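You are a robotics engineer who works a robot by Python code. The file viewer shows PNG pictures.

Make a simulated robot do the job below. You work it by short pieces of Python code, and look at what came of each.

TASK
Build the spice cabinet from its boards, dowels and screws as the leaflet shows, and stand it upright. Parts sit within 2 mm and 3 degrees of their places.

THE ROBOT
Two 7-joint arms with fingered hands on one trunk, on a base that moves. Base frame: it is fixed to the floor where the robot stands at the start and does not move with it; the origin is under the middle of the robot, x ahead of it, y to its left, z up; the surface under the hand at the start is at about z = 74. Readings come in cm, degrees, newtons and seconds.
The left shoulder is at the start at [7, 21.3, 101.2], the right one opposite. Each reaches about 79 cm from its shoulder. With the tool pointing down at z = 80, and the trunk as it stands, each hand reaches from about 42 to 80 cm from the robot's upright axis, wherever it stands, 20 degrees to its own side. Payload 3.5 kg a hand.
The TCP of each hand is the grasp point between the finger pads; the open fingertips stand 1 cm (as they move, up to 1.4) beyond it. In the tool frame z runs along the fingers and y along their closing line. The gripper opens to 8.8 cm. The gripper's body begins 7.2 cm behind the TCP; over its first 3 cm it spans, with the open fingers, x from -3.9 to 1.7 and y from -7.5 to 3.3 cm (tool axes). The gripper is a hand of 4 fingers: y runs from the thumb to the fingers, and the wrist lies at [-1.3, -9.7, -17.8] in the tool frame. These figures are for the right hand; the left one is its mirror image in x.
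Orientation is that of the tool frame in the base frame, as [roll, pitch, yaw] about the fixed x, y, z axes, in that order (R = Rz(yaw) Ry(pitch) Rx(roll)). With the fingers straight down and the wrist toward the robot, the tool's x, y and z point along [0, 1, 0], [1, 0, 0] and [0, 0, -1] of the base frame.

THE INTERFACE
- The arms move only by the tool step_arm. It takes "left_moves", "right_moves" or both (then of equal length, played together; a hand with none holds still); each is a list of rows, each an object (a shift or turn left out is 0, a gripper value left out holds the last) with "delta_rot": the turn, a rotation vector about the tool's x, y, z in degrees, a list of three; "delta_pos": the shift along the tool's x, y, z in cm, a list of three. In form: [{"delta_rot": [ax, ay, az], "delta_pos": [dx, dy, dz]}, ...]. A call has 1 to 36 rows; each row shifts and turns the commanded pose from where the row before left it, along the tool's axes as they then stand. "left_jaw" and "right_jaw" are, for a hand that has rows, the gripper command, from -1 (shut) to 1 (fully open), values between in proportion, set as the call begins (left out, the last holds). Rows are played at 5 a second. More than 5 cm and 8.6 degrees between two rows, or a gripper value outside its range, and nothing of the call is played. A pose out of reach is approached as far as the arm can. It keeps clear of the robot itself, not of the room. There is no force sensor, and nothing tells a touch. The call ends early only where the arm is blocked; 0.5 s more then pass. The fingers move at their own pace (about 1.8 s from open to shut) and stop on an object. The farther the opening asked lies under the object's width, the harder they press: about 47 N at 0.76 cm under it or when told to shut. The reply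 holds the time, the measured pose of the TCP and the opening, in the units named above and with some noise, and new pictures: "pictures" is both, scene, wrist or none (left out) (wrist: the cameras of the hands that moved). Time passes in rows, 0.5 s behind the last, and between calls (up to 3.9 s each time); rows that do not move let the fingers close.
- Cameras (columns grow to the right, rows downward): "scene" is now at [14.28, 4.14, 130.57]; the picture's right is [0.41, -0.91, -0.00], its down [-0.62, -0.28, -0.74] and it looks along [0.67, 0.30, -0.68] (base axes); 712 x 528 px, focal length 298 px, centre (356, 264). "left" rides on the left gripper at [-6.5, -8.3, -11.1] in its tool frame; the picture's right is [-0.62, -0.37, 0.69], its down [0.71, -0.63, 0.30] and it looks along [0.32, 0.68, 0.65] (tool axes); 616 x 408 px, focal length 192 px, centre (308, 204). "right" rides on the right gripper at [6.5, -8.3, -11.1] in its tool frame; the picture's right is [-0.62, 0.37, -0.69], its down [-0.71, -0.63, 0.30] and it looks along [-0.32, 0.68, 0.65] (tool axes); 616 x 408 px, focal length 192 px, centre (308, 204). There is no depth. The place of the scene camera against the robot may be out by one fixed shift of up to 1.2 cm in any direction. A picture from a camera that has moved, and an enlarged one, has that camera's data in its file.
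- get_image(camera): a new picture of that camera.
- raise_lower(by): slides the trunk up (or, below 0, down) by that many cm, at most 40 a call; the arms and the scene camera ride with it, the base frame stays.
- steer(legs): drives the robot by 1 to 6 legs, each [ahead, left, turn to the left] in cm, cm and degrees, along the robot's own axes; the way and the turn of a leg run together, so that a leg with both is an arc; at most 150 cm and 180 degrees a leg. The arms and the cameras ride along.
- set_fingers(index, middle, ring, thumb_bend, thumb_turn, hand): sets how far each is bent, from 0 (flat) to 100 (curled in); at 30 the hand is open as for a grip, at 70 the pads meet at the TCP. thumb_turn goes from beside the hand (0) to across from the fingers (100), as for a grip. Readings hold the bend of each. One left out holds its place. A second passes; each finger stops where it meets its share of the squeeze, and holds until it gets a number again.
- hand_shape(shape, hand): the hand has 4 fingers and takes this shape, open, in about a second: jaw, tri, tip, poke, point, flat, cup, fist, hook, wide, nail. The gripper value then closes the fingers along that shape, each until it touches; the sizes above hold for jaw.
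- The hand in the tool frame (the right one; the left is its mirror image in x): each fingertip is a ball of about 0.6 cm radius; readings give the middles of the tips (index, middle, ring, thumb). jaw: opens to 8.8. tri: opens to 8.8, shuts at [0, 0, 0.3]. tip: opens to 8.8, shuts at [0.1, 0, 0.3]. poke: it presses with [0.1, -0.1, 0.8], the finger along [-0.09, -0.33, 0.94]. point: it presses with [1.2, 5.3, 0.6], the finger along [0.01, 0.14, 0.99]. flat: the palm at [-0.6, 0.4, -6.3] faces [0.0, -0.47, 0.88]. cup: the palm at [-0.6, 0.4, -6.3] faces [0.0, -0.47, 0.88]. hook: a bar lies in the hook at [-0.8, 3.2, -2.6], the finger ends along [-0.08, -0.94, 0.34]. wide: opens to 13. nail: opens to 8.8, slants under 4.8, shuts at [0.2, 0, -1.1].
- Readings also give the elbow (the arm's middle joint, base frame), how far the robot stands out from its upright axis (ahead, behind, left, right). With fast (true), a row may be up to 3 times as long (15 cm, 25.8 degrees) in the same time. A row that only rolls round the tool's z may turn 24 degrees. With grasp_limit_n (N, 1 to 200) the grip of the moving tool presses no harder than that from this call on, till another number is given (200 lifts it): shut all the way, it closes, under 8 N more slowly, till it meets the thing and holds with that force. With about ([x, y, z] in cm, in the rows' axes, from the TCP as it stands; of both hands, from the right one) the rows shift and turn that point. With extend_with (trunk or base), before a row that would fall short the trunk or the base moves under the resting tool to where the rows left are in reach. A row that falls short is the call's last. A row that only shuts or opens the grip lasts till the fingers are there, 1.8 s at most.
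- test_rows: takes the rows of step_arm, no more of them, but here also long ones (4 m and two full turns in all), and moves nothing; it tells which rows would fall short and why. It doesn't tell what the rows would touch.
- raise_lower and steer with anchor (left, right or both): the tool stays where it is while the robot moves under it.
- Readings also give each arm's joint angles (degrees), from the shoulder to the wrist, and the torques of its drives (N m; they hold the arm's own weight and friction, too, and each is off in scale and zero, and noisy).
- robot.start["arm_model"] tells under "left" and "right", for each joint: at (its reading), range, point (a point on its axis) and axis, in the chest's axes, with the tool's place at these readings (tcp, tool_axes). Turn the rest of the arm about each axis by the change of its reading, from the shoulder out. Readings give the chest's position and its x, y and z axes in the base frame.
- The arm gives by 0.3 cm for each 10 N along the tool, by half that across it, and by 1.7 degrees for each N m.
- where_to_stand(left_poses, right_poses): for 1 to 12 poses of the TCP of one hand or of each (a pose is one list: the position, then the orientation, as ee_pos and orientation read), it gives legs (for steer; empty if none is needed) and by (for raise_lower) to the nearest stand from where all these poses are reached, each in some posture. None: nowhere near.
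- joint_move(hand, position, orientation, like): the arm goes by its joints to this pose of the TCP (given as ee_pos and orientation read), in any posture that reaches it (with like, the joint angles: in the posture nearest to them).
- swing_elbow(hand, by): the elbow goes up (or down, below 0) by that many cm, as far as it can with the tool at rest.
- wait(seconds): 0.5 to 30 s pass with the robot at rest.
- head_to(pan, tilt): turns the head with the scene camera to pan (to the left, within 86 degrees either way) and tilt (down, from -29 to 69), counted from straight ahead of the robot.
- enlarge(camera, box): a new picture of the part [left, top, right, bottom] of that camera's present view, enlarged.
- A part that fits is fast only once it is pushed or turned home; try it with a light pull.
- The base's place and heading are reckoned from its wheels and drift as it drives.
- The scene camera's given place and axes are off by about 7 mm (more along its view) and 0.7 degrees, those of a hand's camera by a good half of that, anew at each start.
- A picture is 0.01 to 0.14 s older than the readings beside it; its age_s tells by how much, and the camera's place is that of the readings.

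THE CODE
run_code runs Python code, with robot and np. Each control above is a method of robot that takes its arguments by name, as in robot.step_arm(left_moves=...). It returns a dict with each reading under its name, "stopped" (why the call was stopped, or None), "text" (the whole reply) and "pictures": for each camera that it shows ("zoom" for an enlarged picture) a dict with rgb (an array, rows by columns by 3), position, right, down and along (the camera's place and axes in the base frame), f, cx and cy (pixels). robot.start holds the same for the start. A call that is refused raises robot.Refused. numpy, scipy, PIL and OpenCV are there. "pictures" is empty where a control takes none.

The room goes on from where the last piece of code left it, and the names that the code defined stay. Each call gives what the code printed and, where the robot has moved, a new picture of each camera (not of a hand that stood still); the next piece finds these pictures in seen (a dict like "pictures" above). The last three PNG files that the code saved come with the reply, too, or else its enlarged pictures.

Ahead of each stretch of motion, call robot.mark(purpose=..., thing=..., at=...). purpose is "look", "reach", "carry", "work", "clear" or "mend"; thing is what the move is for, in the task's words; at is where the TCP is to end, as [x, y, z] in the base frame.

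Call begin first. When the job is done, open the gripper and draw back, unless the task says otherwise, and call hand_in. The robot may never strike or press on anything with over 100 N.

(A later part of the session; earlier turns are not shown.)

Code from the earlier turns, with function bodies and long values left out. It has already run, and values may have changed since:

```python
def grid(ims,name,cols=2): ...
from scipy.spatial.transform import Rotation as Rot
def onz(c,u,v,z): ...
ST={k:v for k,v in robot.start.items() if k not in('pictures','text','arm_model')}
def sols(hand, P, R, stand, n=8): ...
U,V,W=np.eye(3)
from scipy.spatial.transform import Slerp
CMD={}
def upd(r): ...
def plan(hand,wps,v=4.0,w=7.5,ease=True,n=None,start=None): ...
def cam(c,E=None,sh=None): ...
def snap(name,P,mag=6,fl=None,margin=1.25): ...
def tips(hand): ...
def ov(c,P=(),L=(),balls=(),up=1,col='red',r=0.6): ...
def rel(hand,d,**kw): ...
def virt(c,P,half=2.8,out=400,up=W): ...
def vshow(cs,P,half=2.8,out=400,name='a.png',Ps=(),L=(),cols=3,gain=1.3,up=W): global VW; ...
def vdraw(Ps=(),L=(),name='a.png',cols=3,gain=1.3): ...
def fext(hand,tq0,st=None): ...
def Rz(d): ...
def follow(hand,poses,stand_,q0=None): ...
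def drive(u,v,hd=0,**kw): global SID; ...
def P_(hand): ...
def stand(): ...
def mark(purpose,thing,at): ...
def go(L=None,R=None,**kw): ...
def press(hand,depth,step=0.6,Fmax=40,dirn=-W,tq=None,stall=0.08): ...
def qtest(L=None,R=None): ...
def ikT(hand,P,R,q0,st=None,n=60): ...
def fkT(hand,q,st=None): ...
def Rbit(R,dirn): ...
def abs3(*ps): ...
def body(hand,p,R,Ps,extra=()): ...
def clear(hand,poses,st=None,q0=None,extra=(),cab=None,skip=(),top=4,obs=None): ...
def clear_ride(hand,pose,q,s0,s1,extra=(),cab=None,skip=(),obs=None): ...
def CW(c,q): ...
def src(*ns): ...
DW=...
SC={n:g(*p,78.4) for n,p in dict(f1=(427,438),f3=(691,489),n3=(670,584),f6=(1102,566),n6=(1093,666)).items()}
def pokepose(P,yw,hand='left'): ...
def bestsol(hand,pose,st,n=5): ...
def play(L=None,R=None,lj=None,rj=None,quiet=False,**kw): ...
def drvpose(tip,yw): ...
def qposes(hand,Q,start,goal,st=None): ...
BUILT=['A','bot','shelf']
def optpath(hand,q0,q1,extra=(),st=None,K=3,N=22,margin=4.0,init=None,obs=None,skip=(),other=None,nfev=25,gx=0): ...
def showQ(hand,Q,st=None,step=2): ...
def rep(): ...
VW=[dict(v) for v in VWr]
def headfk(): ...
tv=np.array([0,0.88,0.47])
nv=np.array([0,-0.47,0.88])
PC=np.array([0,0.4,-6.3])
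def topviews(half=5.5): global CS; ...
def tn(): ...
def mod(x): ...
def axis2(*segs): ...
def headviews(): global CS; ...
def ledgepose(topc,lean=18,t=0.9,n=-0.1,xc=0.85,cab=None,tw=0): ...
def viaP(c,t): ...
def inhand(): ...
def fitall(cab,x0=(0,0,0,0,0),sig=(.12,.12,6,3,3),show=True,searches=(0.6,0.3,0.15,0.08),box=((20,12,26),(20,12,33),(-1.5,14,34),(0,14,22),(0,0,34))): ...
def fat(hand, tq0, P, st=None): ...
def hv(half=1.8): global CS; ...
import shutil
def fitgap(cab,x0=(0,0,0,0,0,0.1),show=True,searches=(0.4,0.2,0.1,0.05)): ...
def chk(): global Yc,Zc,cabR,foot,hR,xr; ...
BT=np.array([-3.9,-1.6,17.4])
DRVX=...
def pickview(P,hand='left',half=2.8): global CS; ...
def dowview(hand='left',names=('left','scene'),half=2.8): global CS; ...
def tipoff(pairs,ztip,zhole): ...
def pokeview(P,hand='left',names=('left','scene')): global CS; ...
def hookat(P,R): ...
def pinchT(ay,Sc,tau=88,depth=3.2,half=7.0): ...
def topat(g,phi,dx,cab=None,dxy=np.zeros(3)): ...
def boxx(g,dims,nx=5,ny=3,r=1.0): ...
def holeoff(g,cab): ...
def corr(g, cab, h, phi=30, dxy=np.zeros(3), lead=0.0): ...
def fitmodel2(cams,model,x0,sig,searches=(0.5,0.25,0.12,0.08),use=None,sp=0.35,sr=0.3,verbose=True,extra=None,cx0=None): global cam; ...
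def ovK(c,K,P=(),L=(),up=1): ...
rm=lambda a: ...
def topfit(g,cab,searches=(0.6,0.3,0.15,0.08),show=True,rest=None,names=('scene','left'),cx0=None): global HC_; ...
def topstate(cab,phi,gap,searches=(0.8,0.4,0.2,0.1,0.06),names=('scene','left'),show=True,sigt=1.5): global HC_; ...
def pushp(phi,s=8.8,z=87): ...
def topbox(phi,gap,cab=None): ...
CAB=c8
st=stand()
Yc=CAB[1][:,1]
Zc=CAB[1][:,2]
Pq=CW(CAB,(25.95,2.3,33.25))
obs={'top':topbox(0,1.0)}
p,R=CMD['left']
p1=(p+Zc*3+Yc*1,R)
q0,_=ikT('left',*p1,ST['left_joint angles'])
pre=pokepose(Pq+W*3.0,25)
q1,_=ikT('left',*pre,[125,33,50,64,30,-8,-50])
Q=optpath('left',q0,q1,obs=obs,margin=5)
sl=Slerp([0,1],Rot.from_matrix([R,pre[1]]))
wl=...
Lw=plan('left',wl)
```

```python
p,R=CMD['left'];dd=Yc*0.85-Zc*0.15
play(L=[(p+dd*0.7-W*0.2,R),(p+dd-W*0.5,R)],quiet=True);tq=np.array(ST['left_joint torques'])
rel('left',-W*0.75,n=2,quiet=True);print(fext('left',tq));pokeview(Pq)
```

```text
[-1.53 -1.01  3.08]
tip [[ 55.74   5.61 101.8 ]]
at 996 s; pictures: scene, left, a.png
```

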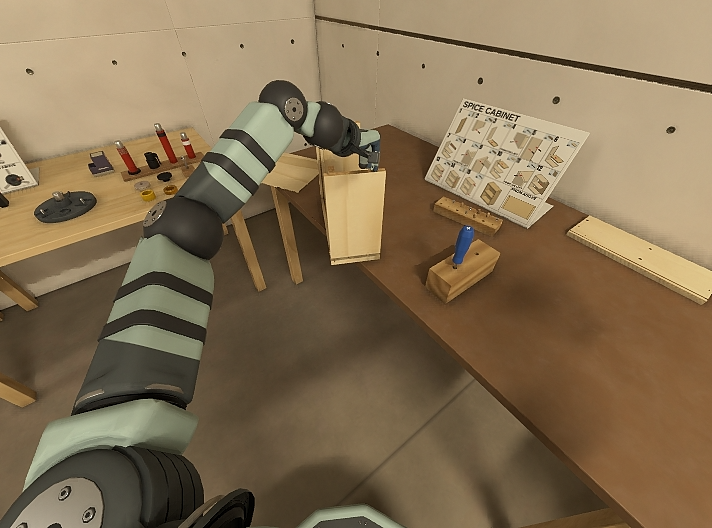

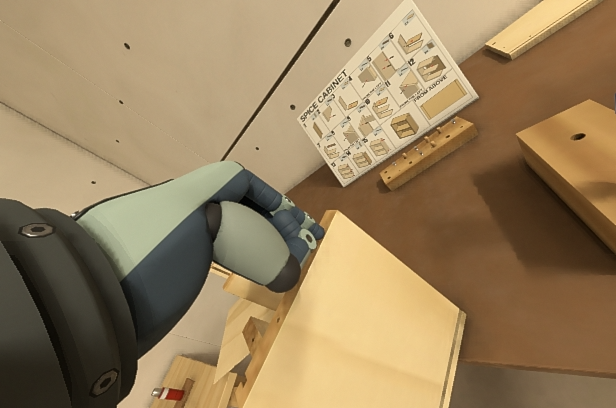

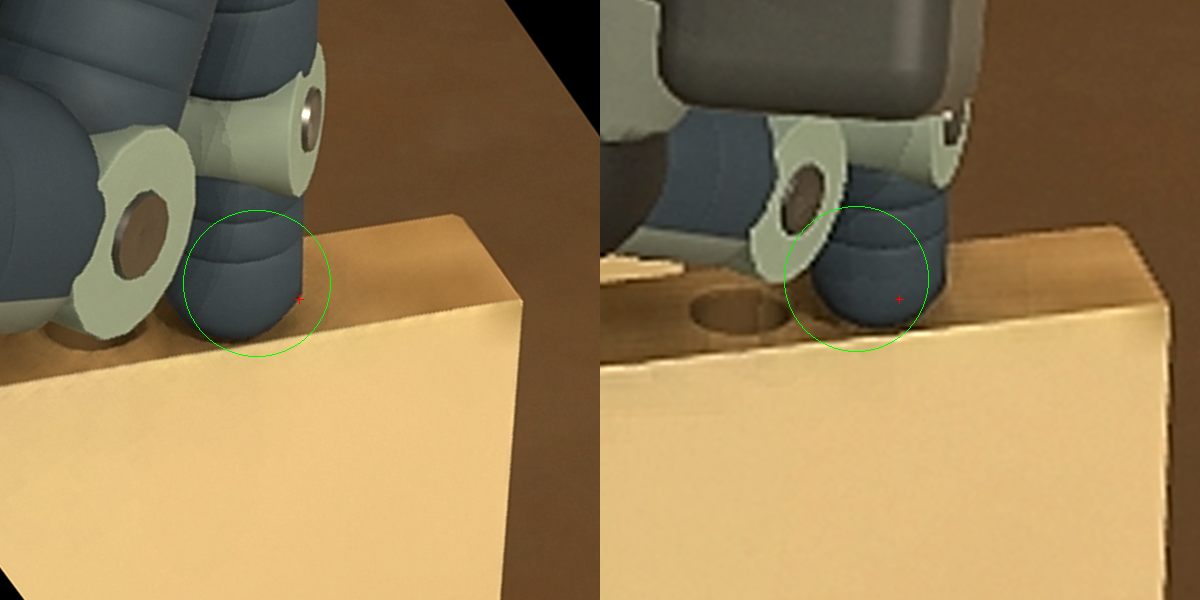

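```python
p,R=CMD['left'];dd=-Zc*0.5
play(L=[(p+W*0.45,R),(p+dd+W*0.45,R),(p+dd+W*0.1,R),(p+dd-W*0.5,R)],quiet=True);print(fext('left',tq));pokeview(Pq)
```

```text
[-2.02  0.1   9.4 ]
tip [[ 56.25   6.12 101.91]]
at 997 s; pictures: scene, left, a.png
```

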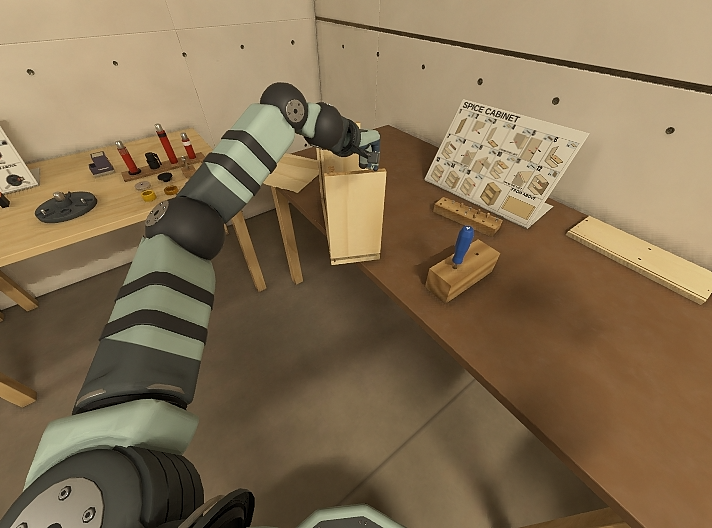

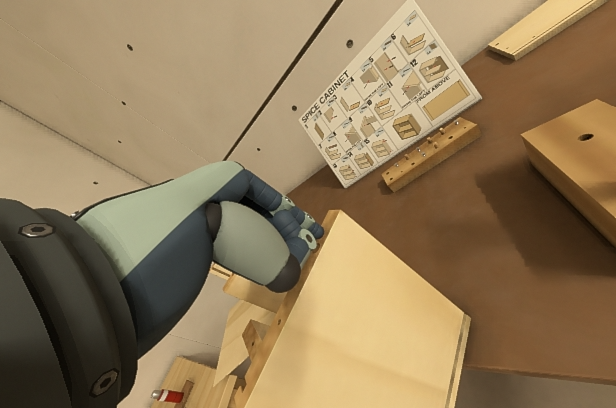

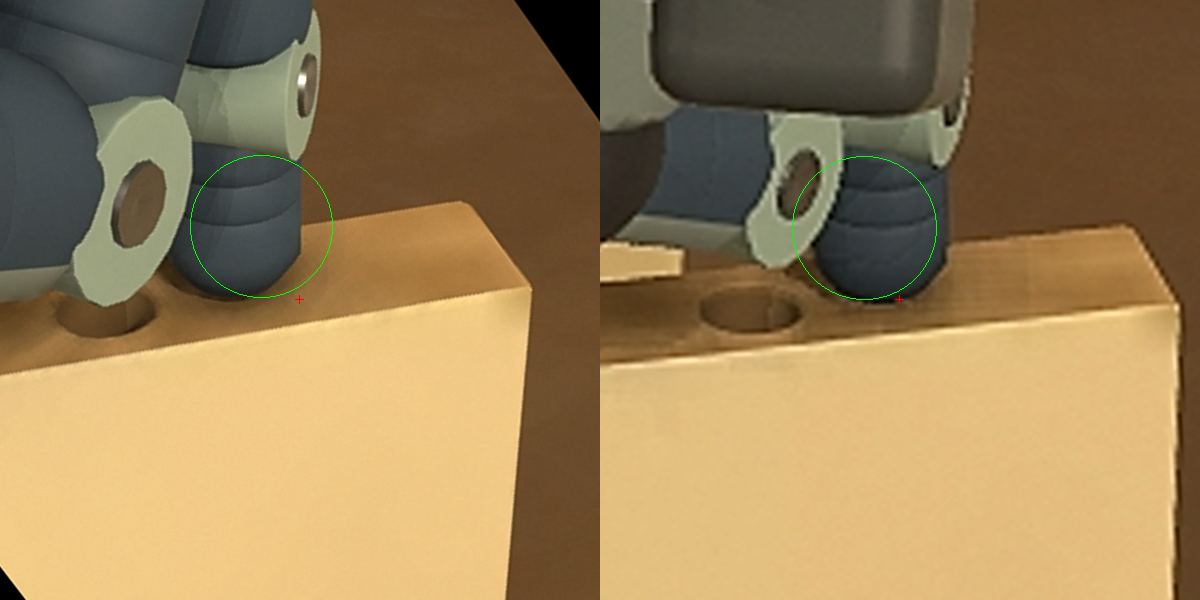

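```python
rel('left',-W*1.2,n=3,quiet=True);print(fext('left',tq),tips('left')[0],ST['left_fingertips'][0])
press('left',1.2,step=0.6,Fmax=36,tq=tq);print(tips('left')[0])
P=CW(CAB,(0.3,7,34));c_=snap('scene',CW(CAB,[(2,14,34),(-1.5,14,34),(2,0,34),(-1.5,0,34)]));pokeview(Pq-W*0.6);shutil.copy('a.png','b.png');vshow([c_],P,half=7.5,out=900)
```

```text
[-2.34  0.51 22.56] [ 56.2    6.16 101.78] [-0.16, 0.25, 0.34]
  travel 0.35 F [-3.52 -0.22 26.89] [-0.16, 0.25, 0.34]
  travel 0.49 F [-2.02  1.62 32.2 ] [-0.16, 0.25, 0.34]
[ 56.37   6.07 101.29]
tip [[ 56.37   6.07 101.29]]
at 1000 s; pictures: scene, left, b.png, a.png
```

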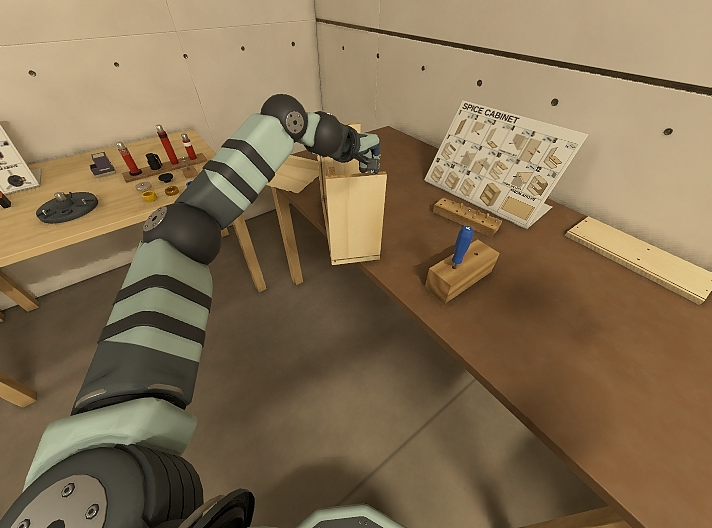

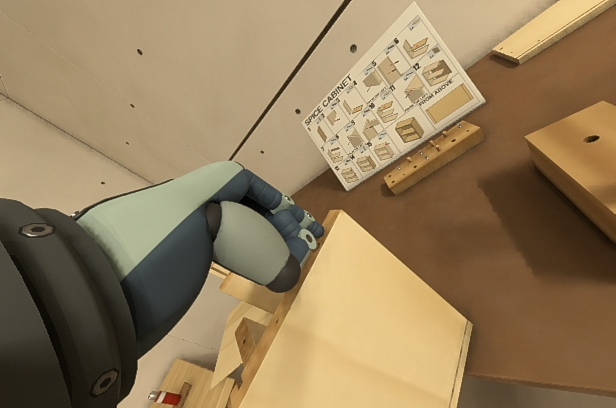

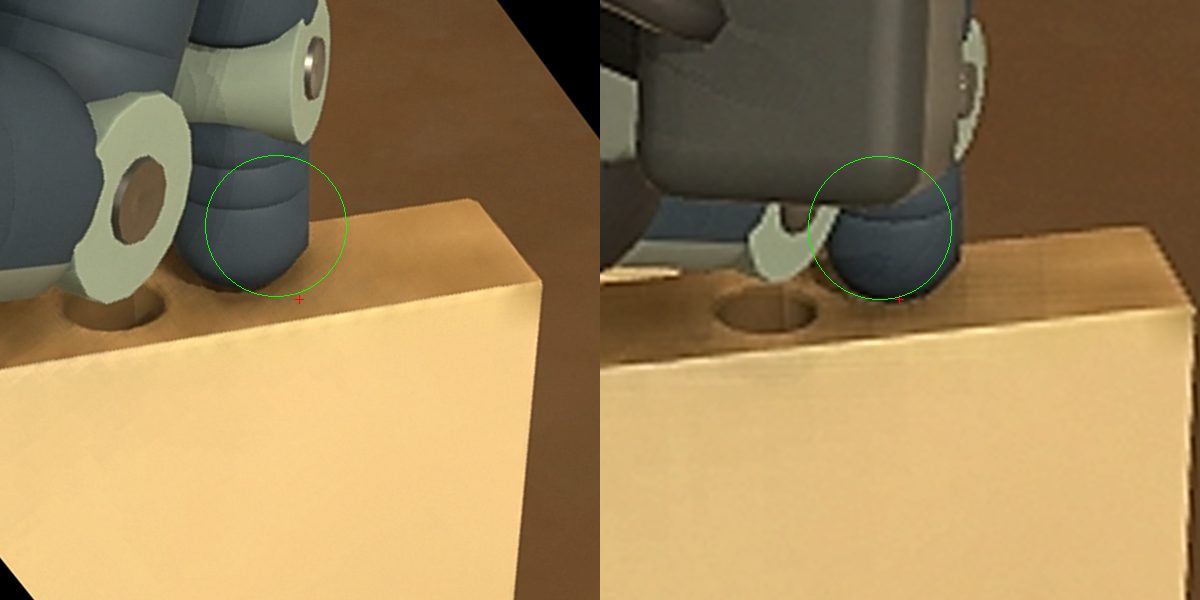

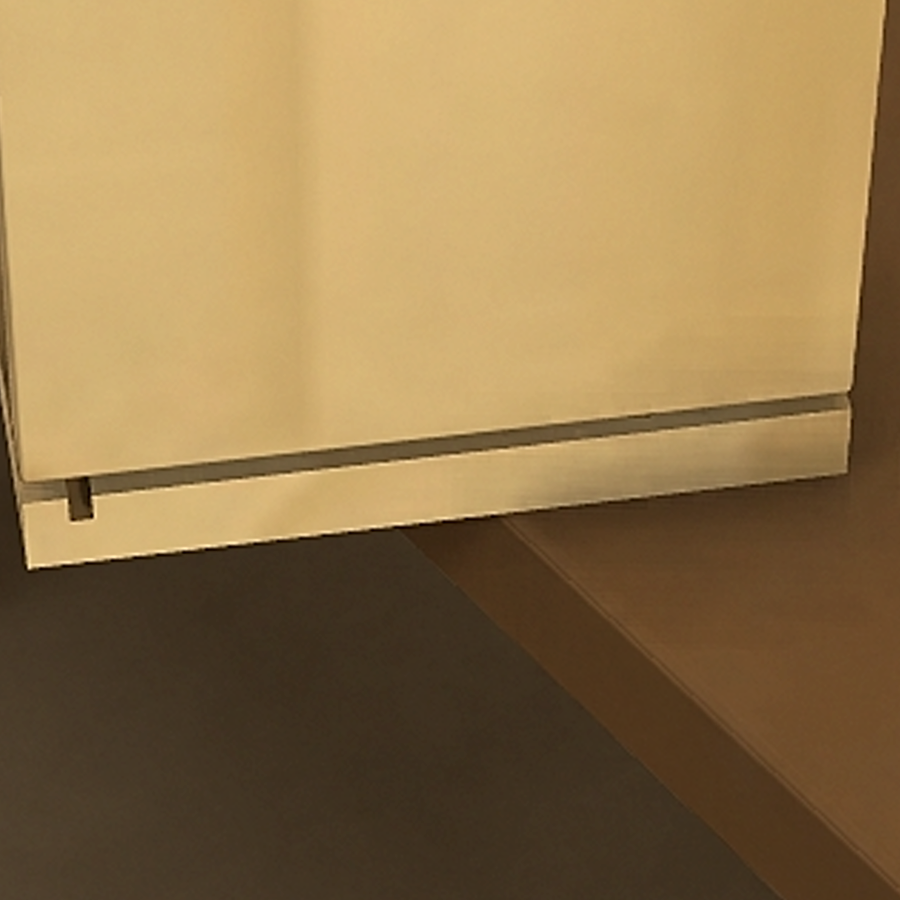

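```python
rel('left',-W*0.7+Yc*0.15,n=2,quiet=True);print(fext('left',tq),tips('left')[0])
press('left',1.0,step=0.5,Fmax=43,tq=tq);print(tips('left')[0])
c_=snap('scene',CW(CAB,[(2,14,34),(-1.5,14,34),(2,0,34),(-1.5,0,34)]));pokeview(Pq-W*0.9);shutil.copy('a.png','b.png');vshow([c_],P,half=7.5,out=900)
```

```text
[ 0.02  0.83 37.21] [ 56.1    5.77 100.94]
  travel 0.08 F [-0.32  1.01 41.45] [-0.26, 0.08, 0.34]
  travel 0.12 F [ 1.26  1.98 46.13] [-0.26, 0.08, 0.34]
[ 56.09   5.62 100.82]
tip [[ 56.09   5.62 100.82]]
at 1002 s; pictures: scene, left, b.png, a.png
```

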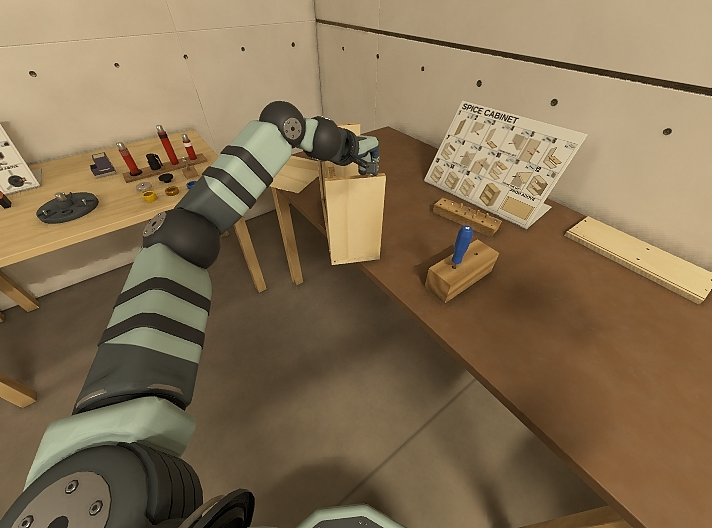

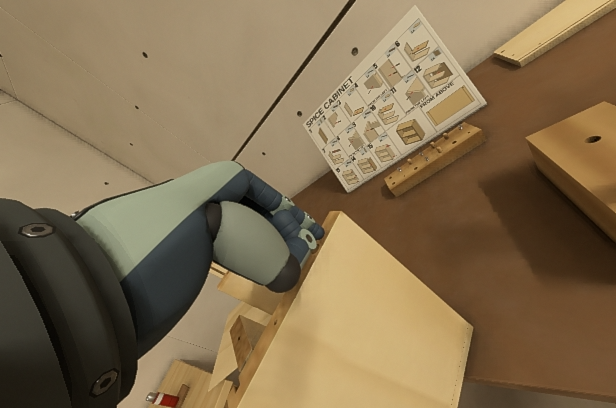

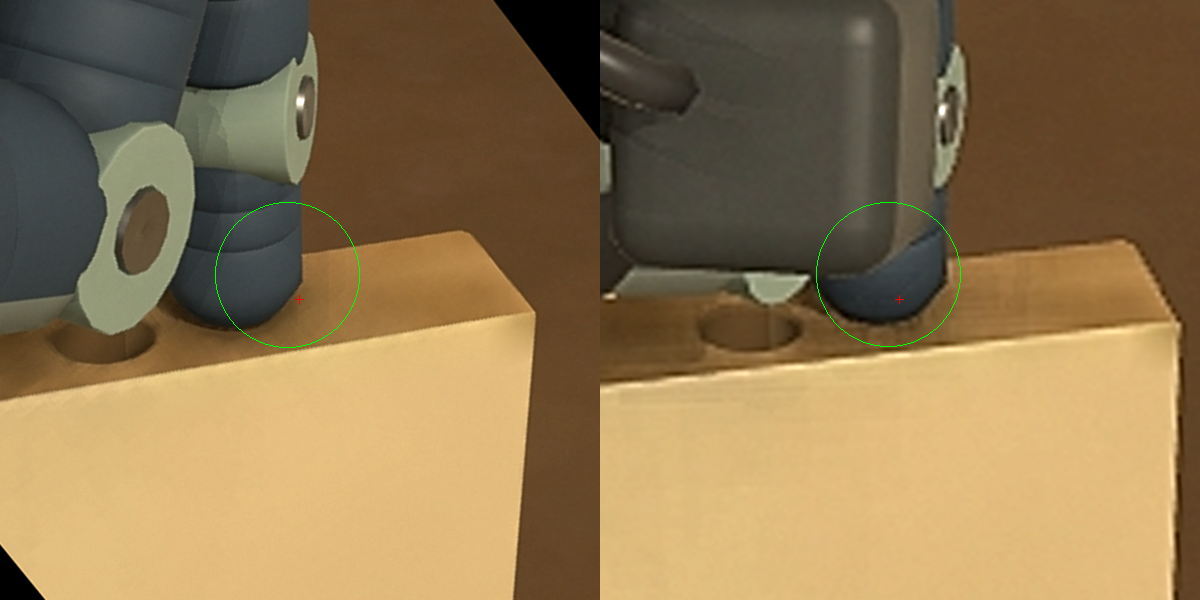

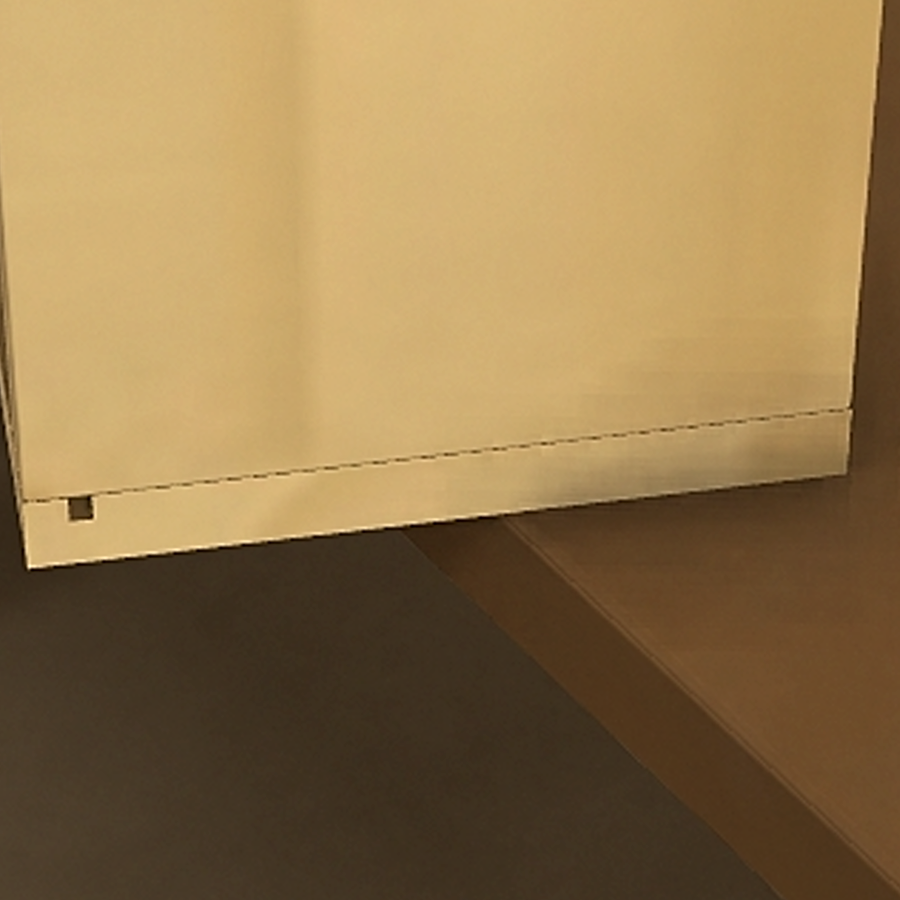

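```python
mark('clear','top board',P_('left')[0]+W*7)
p,R=CMD['left'];go(L=plan('left',[p+W*5.5,p+W*11-U*1],v=3))
c8,xt=topstate(CAB,0,0.0,searches=(0.4,0.2,0.1,0.06),sigt=0.3)
```

```text
left at [ 54.7    6.34 108.4 ] dev [ 0.55 -0.27  0.12] rot [0.2 0.2 0.3] open 0.02 q [109, 33, 112, 47, 67, 15, -85]
fit2 [72.39 34.38 75.47 -0.03  0.08 -0.11 -0.15 -0.06  0.37  0.  ] n 1096 inl 892 edges 72 {'left': [0.02, -0.22, -0.53, 0.39, -0.43, 0.07], 'scene': [0.01, 0.22, 0.21, -0.27, 0.1, 0.0]}
yaw -26.03 phi -0.15 gap -0.06 tilt [0.37 0.  ] sd [0.13 0.02 0.06 0.03]
at 1004 s; pictures: scene, right, left, a.png
```

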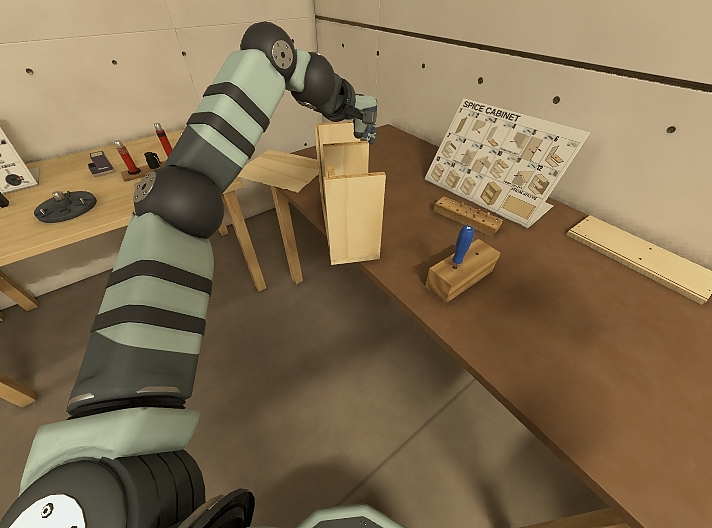

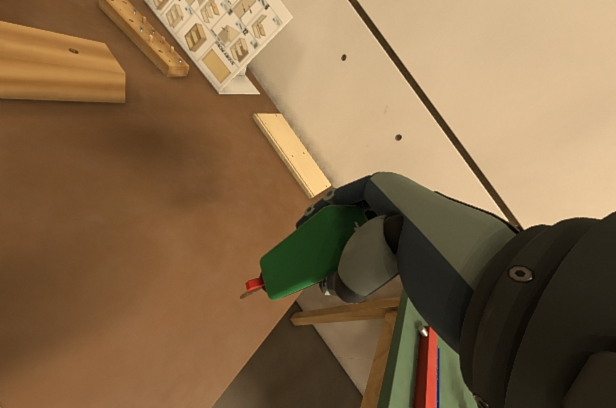

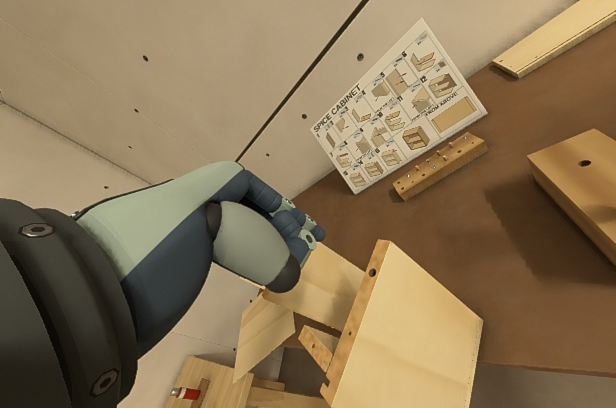

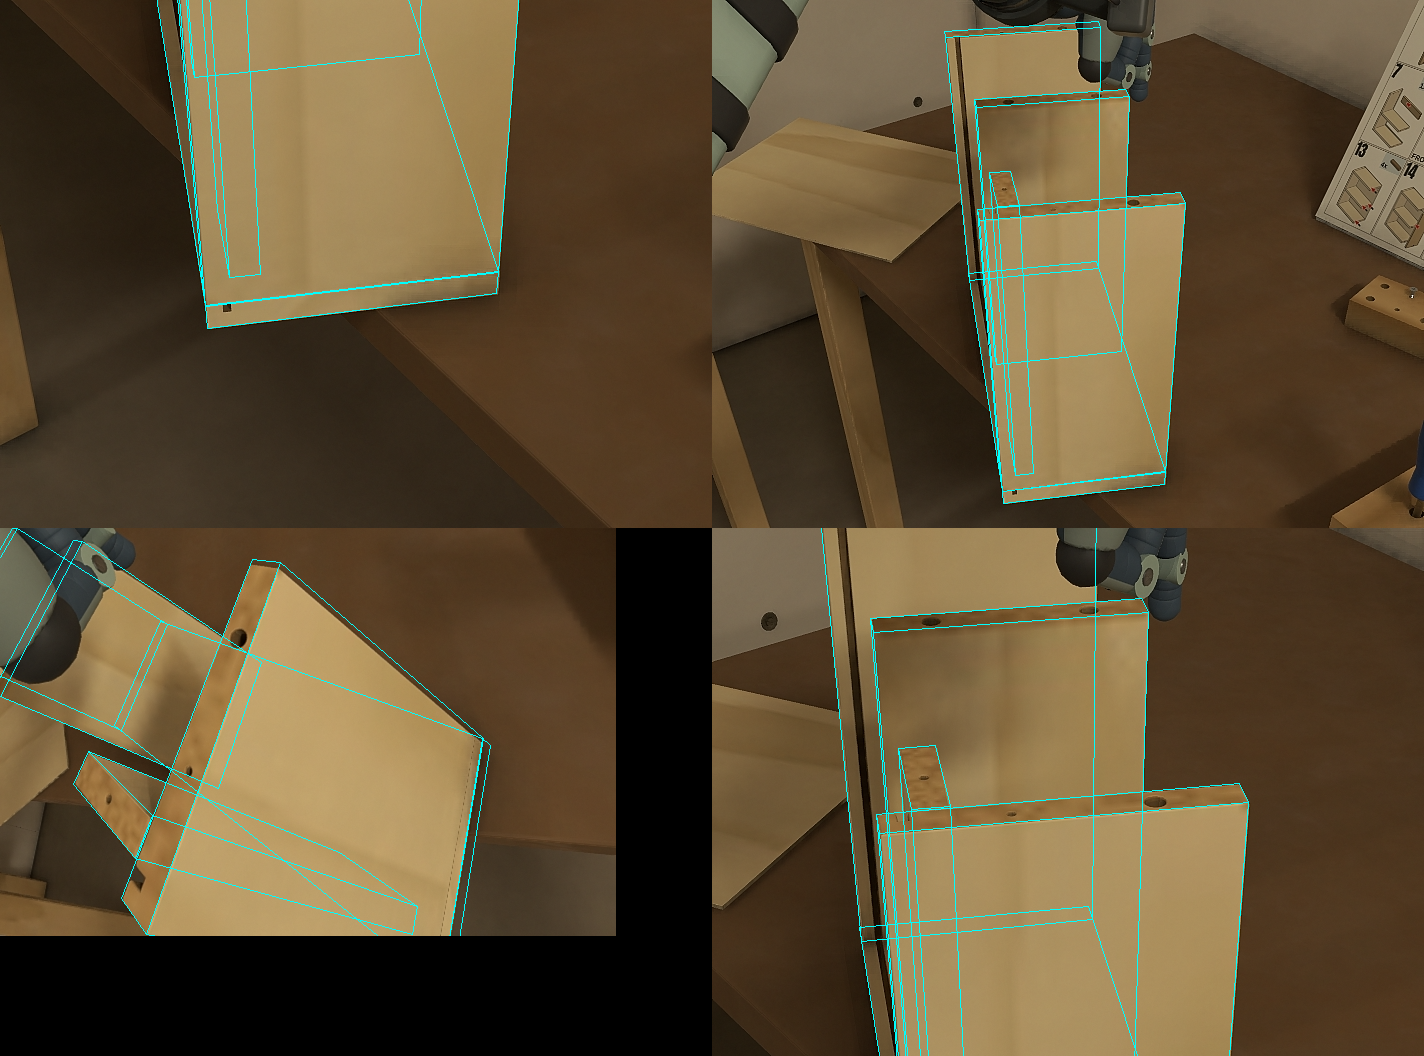

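```python
CAB=c8;BUILT.append('top');Yc=CAB[1][:,1];Zc=CAB[1][:,2]
sT=CW(CAB,(-1.5,9,33.25));print(sT)
def ledgeT(cab,Y=8.6,lean=18,t=0.9,n=-0.1,xc=0.85,d=np.zeros(3)):
    # palm on the outer face of the top board, fingers over its end
    a=np.radians(lean);Xp=tv*np.cos(a)-nv*np.sin(a);Yp=-(nv*np.cos(a)+tv*np.sin(a));Rt=np.c_[Xp,Yp,np.cross(Xp,Yp)]
    Rw=np.c_[cab[1][:,0],cab[1][:,2],-cab[1][:,1]];R=Rw@Rt.T
    return CW(cab,(25,Y,34))+d-R@(PC+tv*t+nv*n+U*xc),R
lg=ledgeT(CAB);print(lg[0],lg[1].round(2))
Rb0=Rbit(np.array([[0.75,0.64,0.15],[-0.64,0.77,-0.03],[-0.14,-0.08,0.99]]),W);Rb0=Rot.from_matrix(Rb0).as_matrix()
def belowp(tip,roll): R=Rbit(Rz(roll)@Rb0,W);return (np.array(tip)-R@BT,R)
for S_ in [(10,-22,35,64),(6,-18,25,64),(12,-26,45,64),(2,-10,15,64),(14,-30,50,64),(8,-22,35,70),(10,-20,40,64)]:
    print(S_,'L',bestsol('left',lg,S_),'R',[(r,bestsol('right',belowp(sT-W*1.5,r+S_[2]-5),S_)) for r in (-20,0,20)])
```

```text
[49.71  8.45 74.12]
[ 53.3   12.72 100.42] [[-0.89 -0.07  0.43]
 [ 0.44 -0.16  0.88]
 [ 0.    0.98  0.17]]
(10, -22, 35, 64) L (22, [137, 7, 82, 79, 39, 93, -64]) R [(-20, None), (0, (23, [37, 13, 101, 81, -61, -25, 54])), (20, (32, [32, 16, 115, 83, -37, -40, 62]))]
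(6, -18, 25, 64) L None R [(-20, (19, [30, -4, 113, 71, -62, -28, 34])), (0, (23, [38, 6, 101, 74, -61, -25, 54])), (20, (33, [40, 10, 104, 74, -50, -36, 69]))]
(12, -26, 45, 64) L (12, [147, -11, 66, 64, 67, 72, -17]) R [(-20, None), (0, None), (20, (33, [38, 22, 107, 81, -51, -38, 74]))]
(2, -10, 15, 64) L (13, [135, 6, 78, 73, 29, 102, -84]) R [(-20, None), (0, None), (20, None)]
(14, -30, 50, 64) L (27, [131, 4, 73, 73, -25, 79, -108]) R [(-20, (14, [35, 11, 106, 78, -70, -20, 44])), (0, (22, [38, 18, 103, 80, -62, -25, 61])), (20, None)]
(8, -22, 35, 70) L (16, [135, 6, 64, 85, -9, 99, -94]) R [(-20, (20, [26, -3, 118, 61, -64, -39, 45])), (0, (24, [30, 6, 111, 64, -60, -40, 61])), (20, (24, [36, 9, 106, 58, -60, -48, 82]))]
(10, -20, 40, 64) L (23, [136, 1, 81, 76, 18, 92, -81]) R [(-20, (22, [26, 15, 112, 91, -62, -24, 34])), (0, None), (20, (26, [40, 28, 99, 87, -58, -35, 75]))]
at 1004 s; pictures: none, as the robot has not moved
```

```python
def sightline(hand,pose,q,S_,P,extra=()):
    eye=np.array([S_[0],S_[1],0])+Rz(S_[2])@np.array([14.5,0,0])+W*(S_[3]+29.5)
    B,r,n=body(hand,*pose,fkT(hand,q,S_)[2],extra);dd=eye-P;L_=np.linalg.norm(dd);dd/=L_;t=np.clip((B-P)@dd,0,L_);e=np.linalg.norm(B-P-np.outer(t,dd),axis=1)-r;return [(round(float(e[i]),1),n[i]) for i in np.argsort(e)[:2]]
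for S_ in [(14,-30,50,64),(14,-32,45,64),(12,-34,45,68),(16,-34,52,66),(10,-30,40,66),(12,-38,50,68)]:
    print('==',S_)
    for s in sols('left',*lg,S_,n=8)[:2]: print(' L',s[0],s[1].astype(int).tolist(),s[2],sightline('left',lg,s[1],S_,sT-W*2))
    for r in (0,15,30):
        b=belowp(sT-W*1.5,r+S_[2]-5);q,e=ikT('right',*b,[30,15,115,85,-40,-35,50],S_);print(' R',r,q.round().astype(int).tolist(),'%.1f'%e,fkT('right',q,S_)[2][3].round(),'cam',(b[0]+b[1]@[6.5,-8.3,-11.1]).round())
```

```text
== (14, -30, 50, 64)
 L 27 [132, 4, 73, 74, -22, 80, -104] [17.  6. 83.] [(2.2, 'fore'), (4.4, 'wrist')]
 L 23 [141, 0, 72, 72, 32, 78, -51] [17.  2. 86.] [(2.2, 'fore'), (4.4, 'wrist')]
 R 0 [36, 18, 106, 82, -59, -27, 59] 0.0 [ 51. -29.  41.] cam [57.  0. 44.]
 R 15 [39, 21, 104, 79, -56, -34, 73] 0.0 [ 53. -29.  43.] cam [59.  2. 44.]
 R 30 [41, 21, 106, 74, -52, -46, 88] 0.0 [ 54. -29.  43.] cam [60.  5. 44.]
== (14, -32, 45, 64)
 L 34 [131, 11, 70, 77, -33, 79, -115] [18.  6. 83.] [(3.2, 'fore'), (4.4, 'wrist')]
 L 32 [138, 11, 68, 79, 2, 81, -81] [16.  4. 85.] [(3.8, 'fore'), (4.4, 'wrist')]
 R 0 [38, 7, 106, 70, -58, -28, 58] 0.0 [ 48. -29.  41.] cam [56. -1. 44.]
 R 15 [41, 10, 105, 68, -54, -35, 72] 0.0 [ 50. -30.  42.] cam [58.  1. 44.]
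 R 30 [43, 10, 107, 63, -50, -47, 85] 0.0 [ 51. -29.  43.] cam [60.  4. 44.]
== (12, -34, 45, 68)
 L 31 [126, 8, 64, 72, -47, 78, -122] [18.  4. 84.] [(2.5, 'fore'), (3.7, 'wrist')]
 L 31 [135, 8, 61, 78, -3, 83, -78] [16.  2. 88.] [(2.5, 'fore'), (3.7, 'wrist')]
 R 0 [37, -4, 116, 48, -58, -43, 66] 0.0 [ 42. -28.  45.] cam [56. -1. 44.]
 R 15 [39, -1, 116, 46, -52, -52, 77] 0.0 [ 44. -28.  46.] cam [58.  1. 44.]
 R 30 [41, -1, 121, 42, -40, -65, 83] 0.0 [ 45. -28.  47.] cam [60.  4. 44.]
== (16, -34, 52, 66)
 L 28 [139, 5, 66, 78, 15, 79, -60] [16.  0. 88.] [(2.8, 'fore'), (3.7, 'wrist')]
 L 17 [147, -6, 58, 71, 52, 71, -17] [18. -5. 90.] [(1.7, 'fore'), (3.7, 'wrist')]
 R 0 [36, 11, 108, 69, -59, -32, 62] 0.0 [ 51. -29.  43.] cam [57.  0. 44.]
 R 15 [39, 13, 107, 67, -56, -40, 76] 0.0 [ 52. -29.  44.] cam [59.  2. 44.]
 R 30 [41, 13, 110, 61, -51, -52, 89] 0.0 [ 52. -28.  44.] cam [60.  5. 44.]
== (10, -30, 40, 66)
 L 32 [131, 9, 64, 74, -38, 83, -117] [18.  7. 84.] [(2.9, 'fore'), (4.3, 'wrist')]
 L 28 [139, 5, 67, 74, 37, 83, -49] [17.  3. 88.] [(2.7, 'fore'), (4.3, 'wrist')]
 R 0 [38, 1, 109, 59, -59, -34, 62] 0.0 [ 42. -28.  43.] cam [55. -1. 44.]
 R 15 [40, 4, 109, 58, -54, -42, 75] 0.0 [ 44. -29.  44.] cam [58.  1. 44.]
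 R 30 [42, 4, 112, 52, -48, -55, 86] 0.0 [ 45. -28.  45.] cam [59.  3. 44.]
== (12, -38, 50, 68)
 L 24 [134, 1, 58, 66, 5, 75, -64] [16. -3. 88.] [(2.1, 'fore'), (4.1, 'wrist')]
 L 13 [141, -10, 47, 60, 42, 67, -20] [18. -9. 89.] [(1.3, 'fore'), (3.7, 'fore')]
 R 0 [40, -6, 125, 38, -52, -51, 68] 0.0 [ 41. -28.  47.] cam [57.  0. 44.]
 R 15 [42, -4, 126, 37, -43, -61, 76] 0.0 [ 43. -28.  47.] cam [59.  2. 44.]
 R 30 [45, -3, 132, 32, -25, -74, 74] 0.0 [ 44. -27.  49.] cam [60.  5. 44.]
at 1004 s; pictures: none, as the robot has not moved
```

```python
S4=(14,-32,45,64)
print(SC,DW)
for S_ in [(25,-12,15,104.3),(26,-12,25,104.3),(26,-18,30,104.3),(26,-25,40,104.3),(26,-30,45,104.3),(26,-30,45,112),(26,-22,35,104.3)]:
    print(S_,[(yw,bestsol('right',drvpose(SC['f6']+[0.6,-0.5,0],yw),S_,n=6)) for yw in (S_[2]-10,S_[2]+10)])
```

```text
{'f1': array([91.76,  9.05, 78.4 ]), 'f3': array([93.4 ,  3.38, 78.4 ]), 'n3': array([90.51,  2.59, 78.4 ]), 'f6': array([95.68, -5.34, 78.4 ]), 'n6': array([93.54, -7.43, 78.4 ])} {'f0': array([92.67, 10.78, 78.7 ]), 'n2': array([91.02,  4.34, 78.7 ]), 'f2': array([92.57,  6.11, 78.7 ]), 'f4': array([94.06,  0.3 , 78.7 ]), 'n4': array([91.06, -0.36, 78.7 ]), 'f5': array([94.78, -2.64, 78.7 ])}
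(25, -12, 15, 104.3) [(5, (27, [121, 4, 43, 52, 44, -17, -17])), (25, (34, [120, 11, 45, 54, 33, -24, -34]))]
(26, -12, 25, 104.3) [(15, (41, [129, 26, 43, 74, 43, -9, -24])), (35, (42, [128, 31, 44, 71, 34, -20, -44]))]
(26, -18, 30, 104.3) [(20, (41, [129, 25, 42, 71, 42, -11, -25])), (40, (43, [127, 30, 43, 69, 33, -22, -44]))]
(26, -25, 40, 104.3) [(30, (40, [130, 32, 41, 72, 41, -12, -32])), (50, (42, [128, 36, 41, 67, 32, -25, -50]))]
(26, -30, 45, 104.3) [(35, (41, [129, 33, 39, 68, 39, -15, -34])), (55, (43, [127, 36, 39, 62, 30, -29, -52]))]
(26, -30, 45, 112) [(35, (48, [122, 35, 38, 72, 32, -6, -33])), (55, (50, [120, 38, 38, 67, 23, -22, -51]))]
(26, -22, 35, 104.3) [(25, (41, [129, 28, 41, 71, 41, -11, -28])), (45, (43, [127, 32, 42, 67, 32, -24, -47]))]
at 1004 s; pictures: none, as the robot has not moved
```

```python
st=stand();S5=(26,-30,45,st[3])
clear_ride('left',CMD['left'],np.array(ST['left_joint angles']),st,S5);clear_ride('right',CMD['right'],np.array(ST['right_joint angles']),st,S5,extra=DRVX)
print(ST['left_elbow'],fkT('left',ST['left_joint angles'])[2].round())
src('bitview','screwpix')
```

```text
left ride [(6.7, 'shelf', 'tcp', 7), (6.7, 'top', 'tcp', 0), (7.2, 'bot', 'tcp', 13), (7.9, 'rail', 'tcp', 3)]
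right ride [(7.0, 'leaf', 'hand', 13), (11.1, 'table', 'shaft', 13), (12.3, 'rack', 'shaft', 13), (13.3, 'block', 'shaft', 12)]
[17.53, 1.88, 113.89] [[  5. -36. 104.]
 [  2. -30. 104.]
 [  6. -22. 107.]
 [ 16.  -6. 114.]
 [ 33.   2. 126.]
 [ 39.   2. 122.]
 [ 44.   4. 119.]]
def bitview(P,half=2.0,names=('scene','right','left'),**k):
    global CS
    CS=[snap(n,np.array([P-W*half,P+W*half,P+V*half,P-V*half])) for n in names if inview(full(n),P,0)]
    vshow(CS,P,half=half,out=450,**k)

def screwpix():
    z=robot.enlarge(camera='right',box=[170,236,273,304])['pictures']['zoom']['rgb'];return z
at 1004 s; pictures: none, as the robot has not moved
```

```python
mark('reach','screw for the top board',drvpose(SC['f6'],40)[0])
drive(*S5[:3]);upd(robot.head_to(pan=0,tilt=42))
box=np.array([[91,10,77],[97,10,79],[91,-9,77],[97,-9,79]])
c=snap('scene',box);cr=snap('right',box)
grid([ov(c,[SC[k] for k in ('f1','f3','n3','f6')]),ov(cr,[SC[k] for k in ('f1','f3','n3','f6')])],'a.png',2)
```

```text
stand [ 26.36 -30.29  44.61 104.25] None
at 1008 s; pictures: scene, right, left, a.png
```

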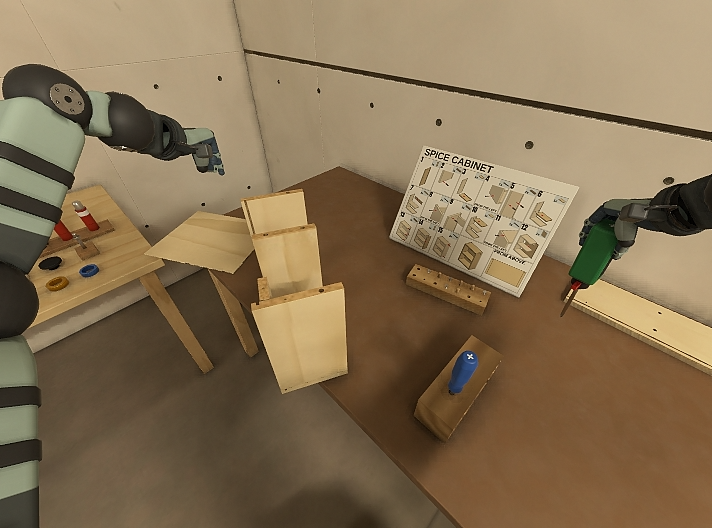

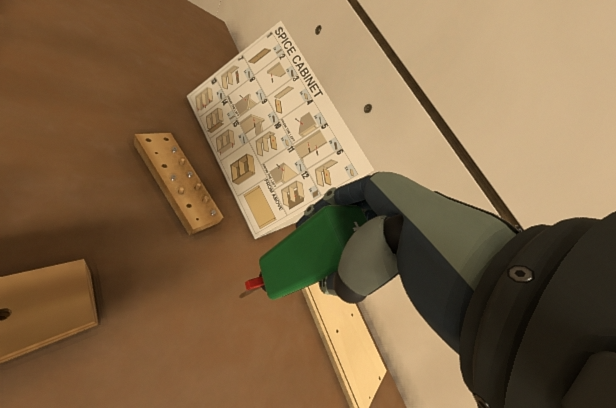

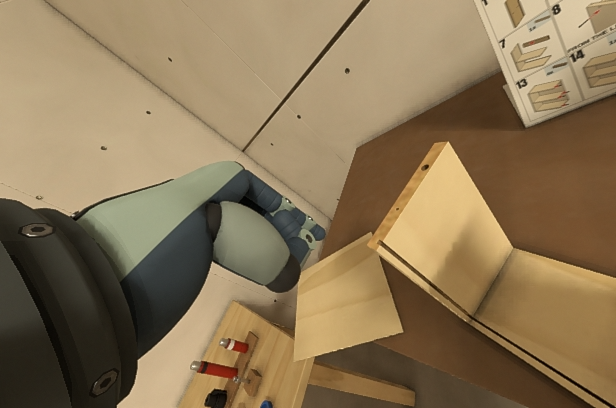

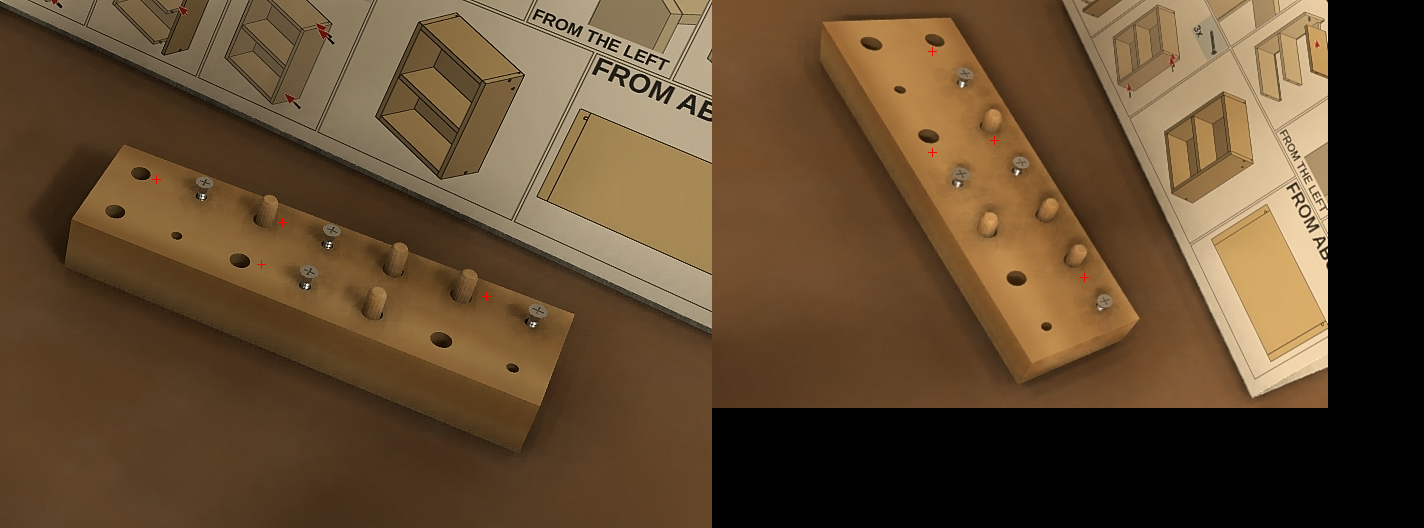

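```python
old=SC['f6'].copy()
for k,(a,b) in {'f1':((204,183),(965,76)),'f3':((332,231),(1020,163)),'n3':((309,271),(961,174)),'f6':((538,311),(1104,301))}.items():
    A1=onz(cam(c),*a,78.4);A2=onz(cam(cr),b[0]-712,b[1],78.4);print(k,A1,A2,A2-SC[k]);SC[k]=(A1+A2)/2
for k in DW: DW[k]=DW[k]+SC['f6']-old
p,R=P_('right');tipw=p+R@BT;P=tipw+W*3
CS=[snap('scene',np.array([P-W*5,P+W*6,P+V*3,P-V*3])),snap('right',np.array([tipw,tipw+W*6,tipw+V*2,tipw-V*2,tipw+U*2,tipw-U*2]))]
vshow(CS,[P,tipw+W*2],half=5,out=700);VW[1]=dict(virt(CS[1],tipw+W*2,3,700,W),off=np.array([700,0]));vdraw([tipw],[np.array([tipw,tipw+W*7])],'a.png',2,1.3)
```

```text
f1 [93.1   7.36 78.4 ] [92.95  7.58 78.4 ] [ 1.19 -1.48  0.  ]
f3 [94.49  1.5  78.4 ] [94.3   1.91 78.4 ] [ 0.9  -1.46  0.  ]
n3 [91.63  0.89 78.4 ] [91.44  1.26 78.4 ] [ 0.94 -1.33  0.  ]
f6 [96.43 -7.32 78.4 ] [96.24 -6.86 78.4 ] [ 0.56 -1.51  0.  ]
at 1008 s; pictures: a.png
```

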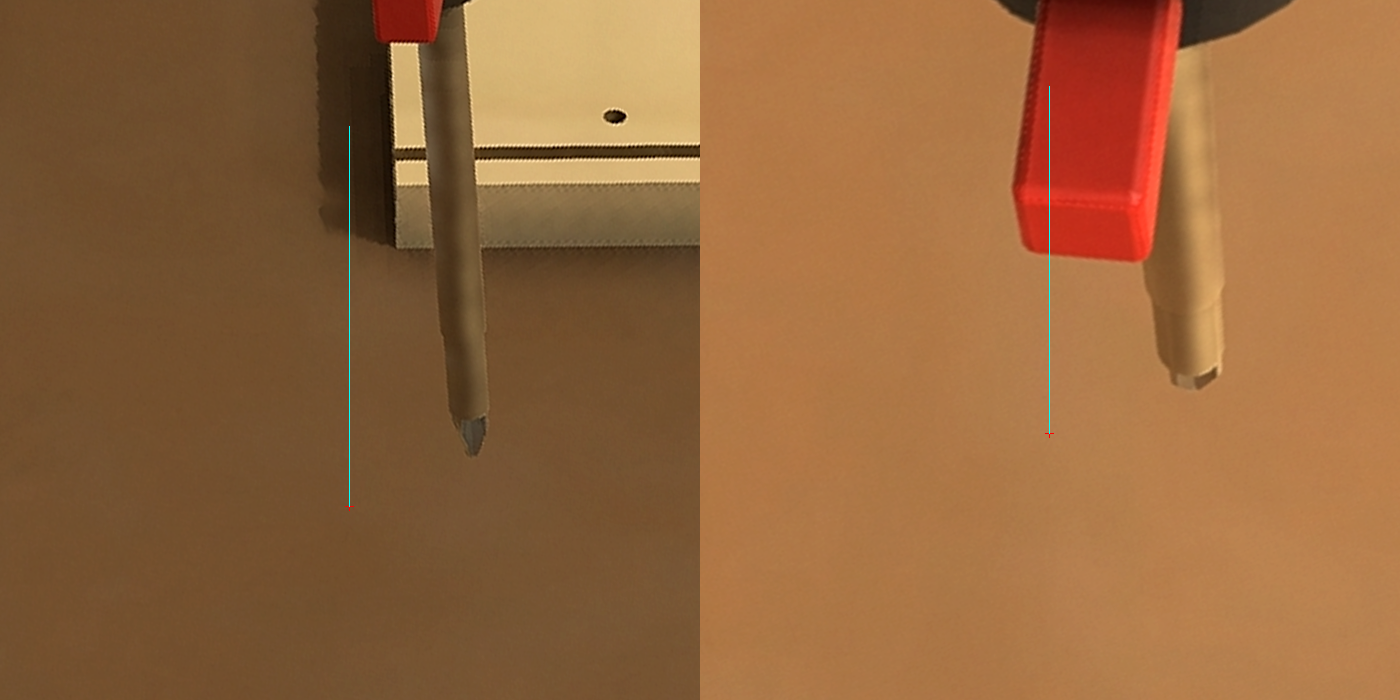

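```python
tipw=abs3((473,455),(1197,372));a=axis2(((468,415),(444,50)),((1191,345),(1183,200)))
print(VW[0]['M'][:,2],VW[1]['M'][:,2]);print(R.T@(tipw-p),R.T@-a, R.T@(tipw-p)/np.linalg.norm(tipw-p))
```

```text
abs (array([ 93.22, -23.07,  85.48]), array([0.24, 0.24]))
axis [0.34 0.06 0.94]
[ 0.77 -0.01 -0.64] [ 0.38 -0.   -0.92]
[-5.25 -2.17 16.45] [ 0.   -0.39  0.92] [-0.3  -0.12  0.95]
at 1008 s; pictures: none, as the robot has not moved
```

```python
BT=np.array([-5.2,-2.25,16.8]);BA=np.array([-0.2,-0.11,0.97]);BA/=np.linalg.norm(BA)
DRVX=[(list(BT-BA*13),3.0,'drv'),(list(BT-BA*9.5),3.0,'drv'),(list(BT-BA*4.5),0.6,'shaft'),(list(BT-BA*0.5),0.5,'shaft')];DRVS=DRVX+[(list(BT+BA*3),0.4,'screw')]
hs=SC['f6'];g=drvpose(hs+W*1.8,22)
Rw=plan('right',[(g[0]+np.array([-0.5,-2,3.5]),g[1]),g],v=3.5)
clear('right',Rw,extra=DRVX);go(R=Rw)
def scrview(hs,half=2.5,names=('scene','right')):
    global CS
    P=hs+W*1.0;CS=[snap(n,np.array([P-W*3,P+W*6,P+V*3,P-V*3,P+U*2,P-U*2])) for n in names];vshow(CS,P,half=half,out=700)
scrview(hs,3.5)
```

```text
right ikerr 0.0 [(0.6, 'leaf', 'hand', 6), (1.4, 'rack', 'shaft', 6), (6.1, 'table', 'shaft', 6), (14.7, 'block', 'shaft', 0)] q [126, 36, 54, 70, 54, -1, -28]
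right at [96.07 -5.39 97.46] dev [ 0.07  0.   -0.39] rot [-0.1  0.1  0.3] open 2.11 q [118, 41, 72, 69, 62, 7, -37]
at 1011 s; pictures: scene, right, a.png
```

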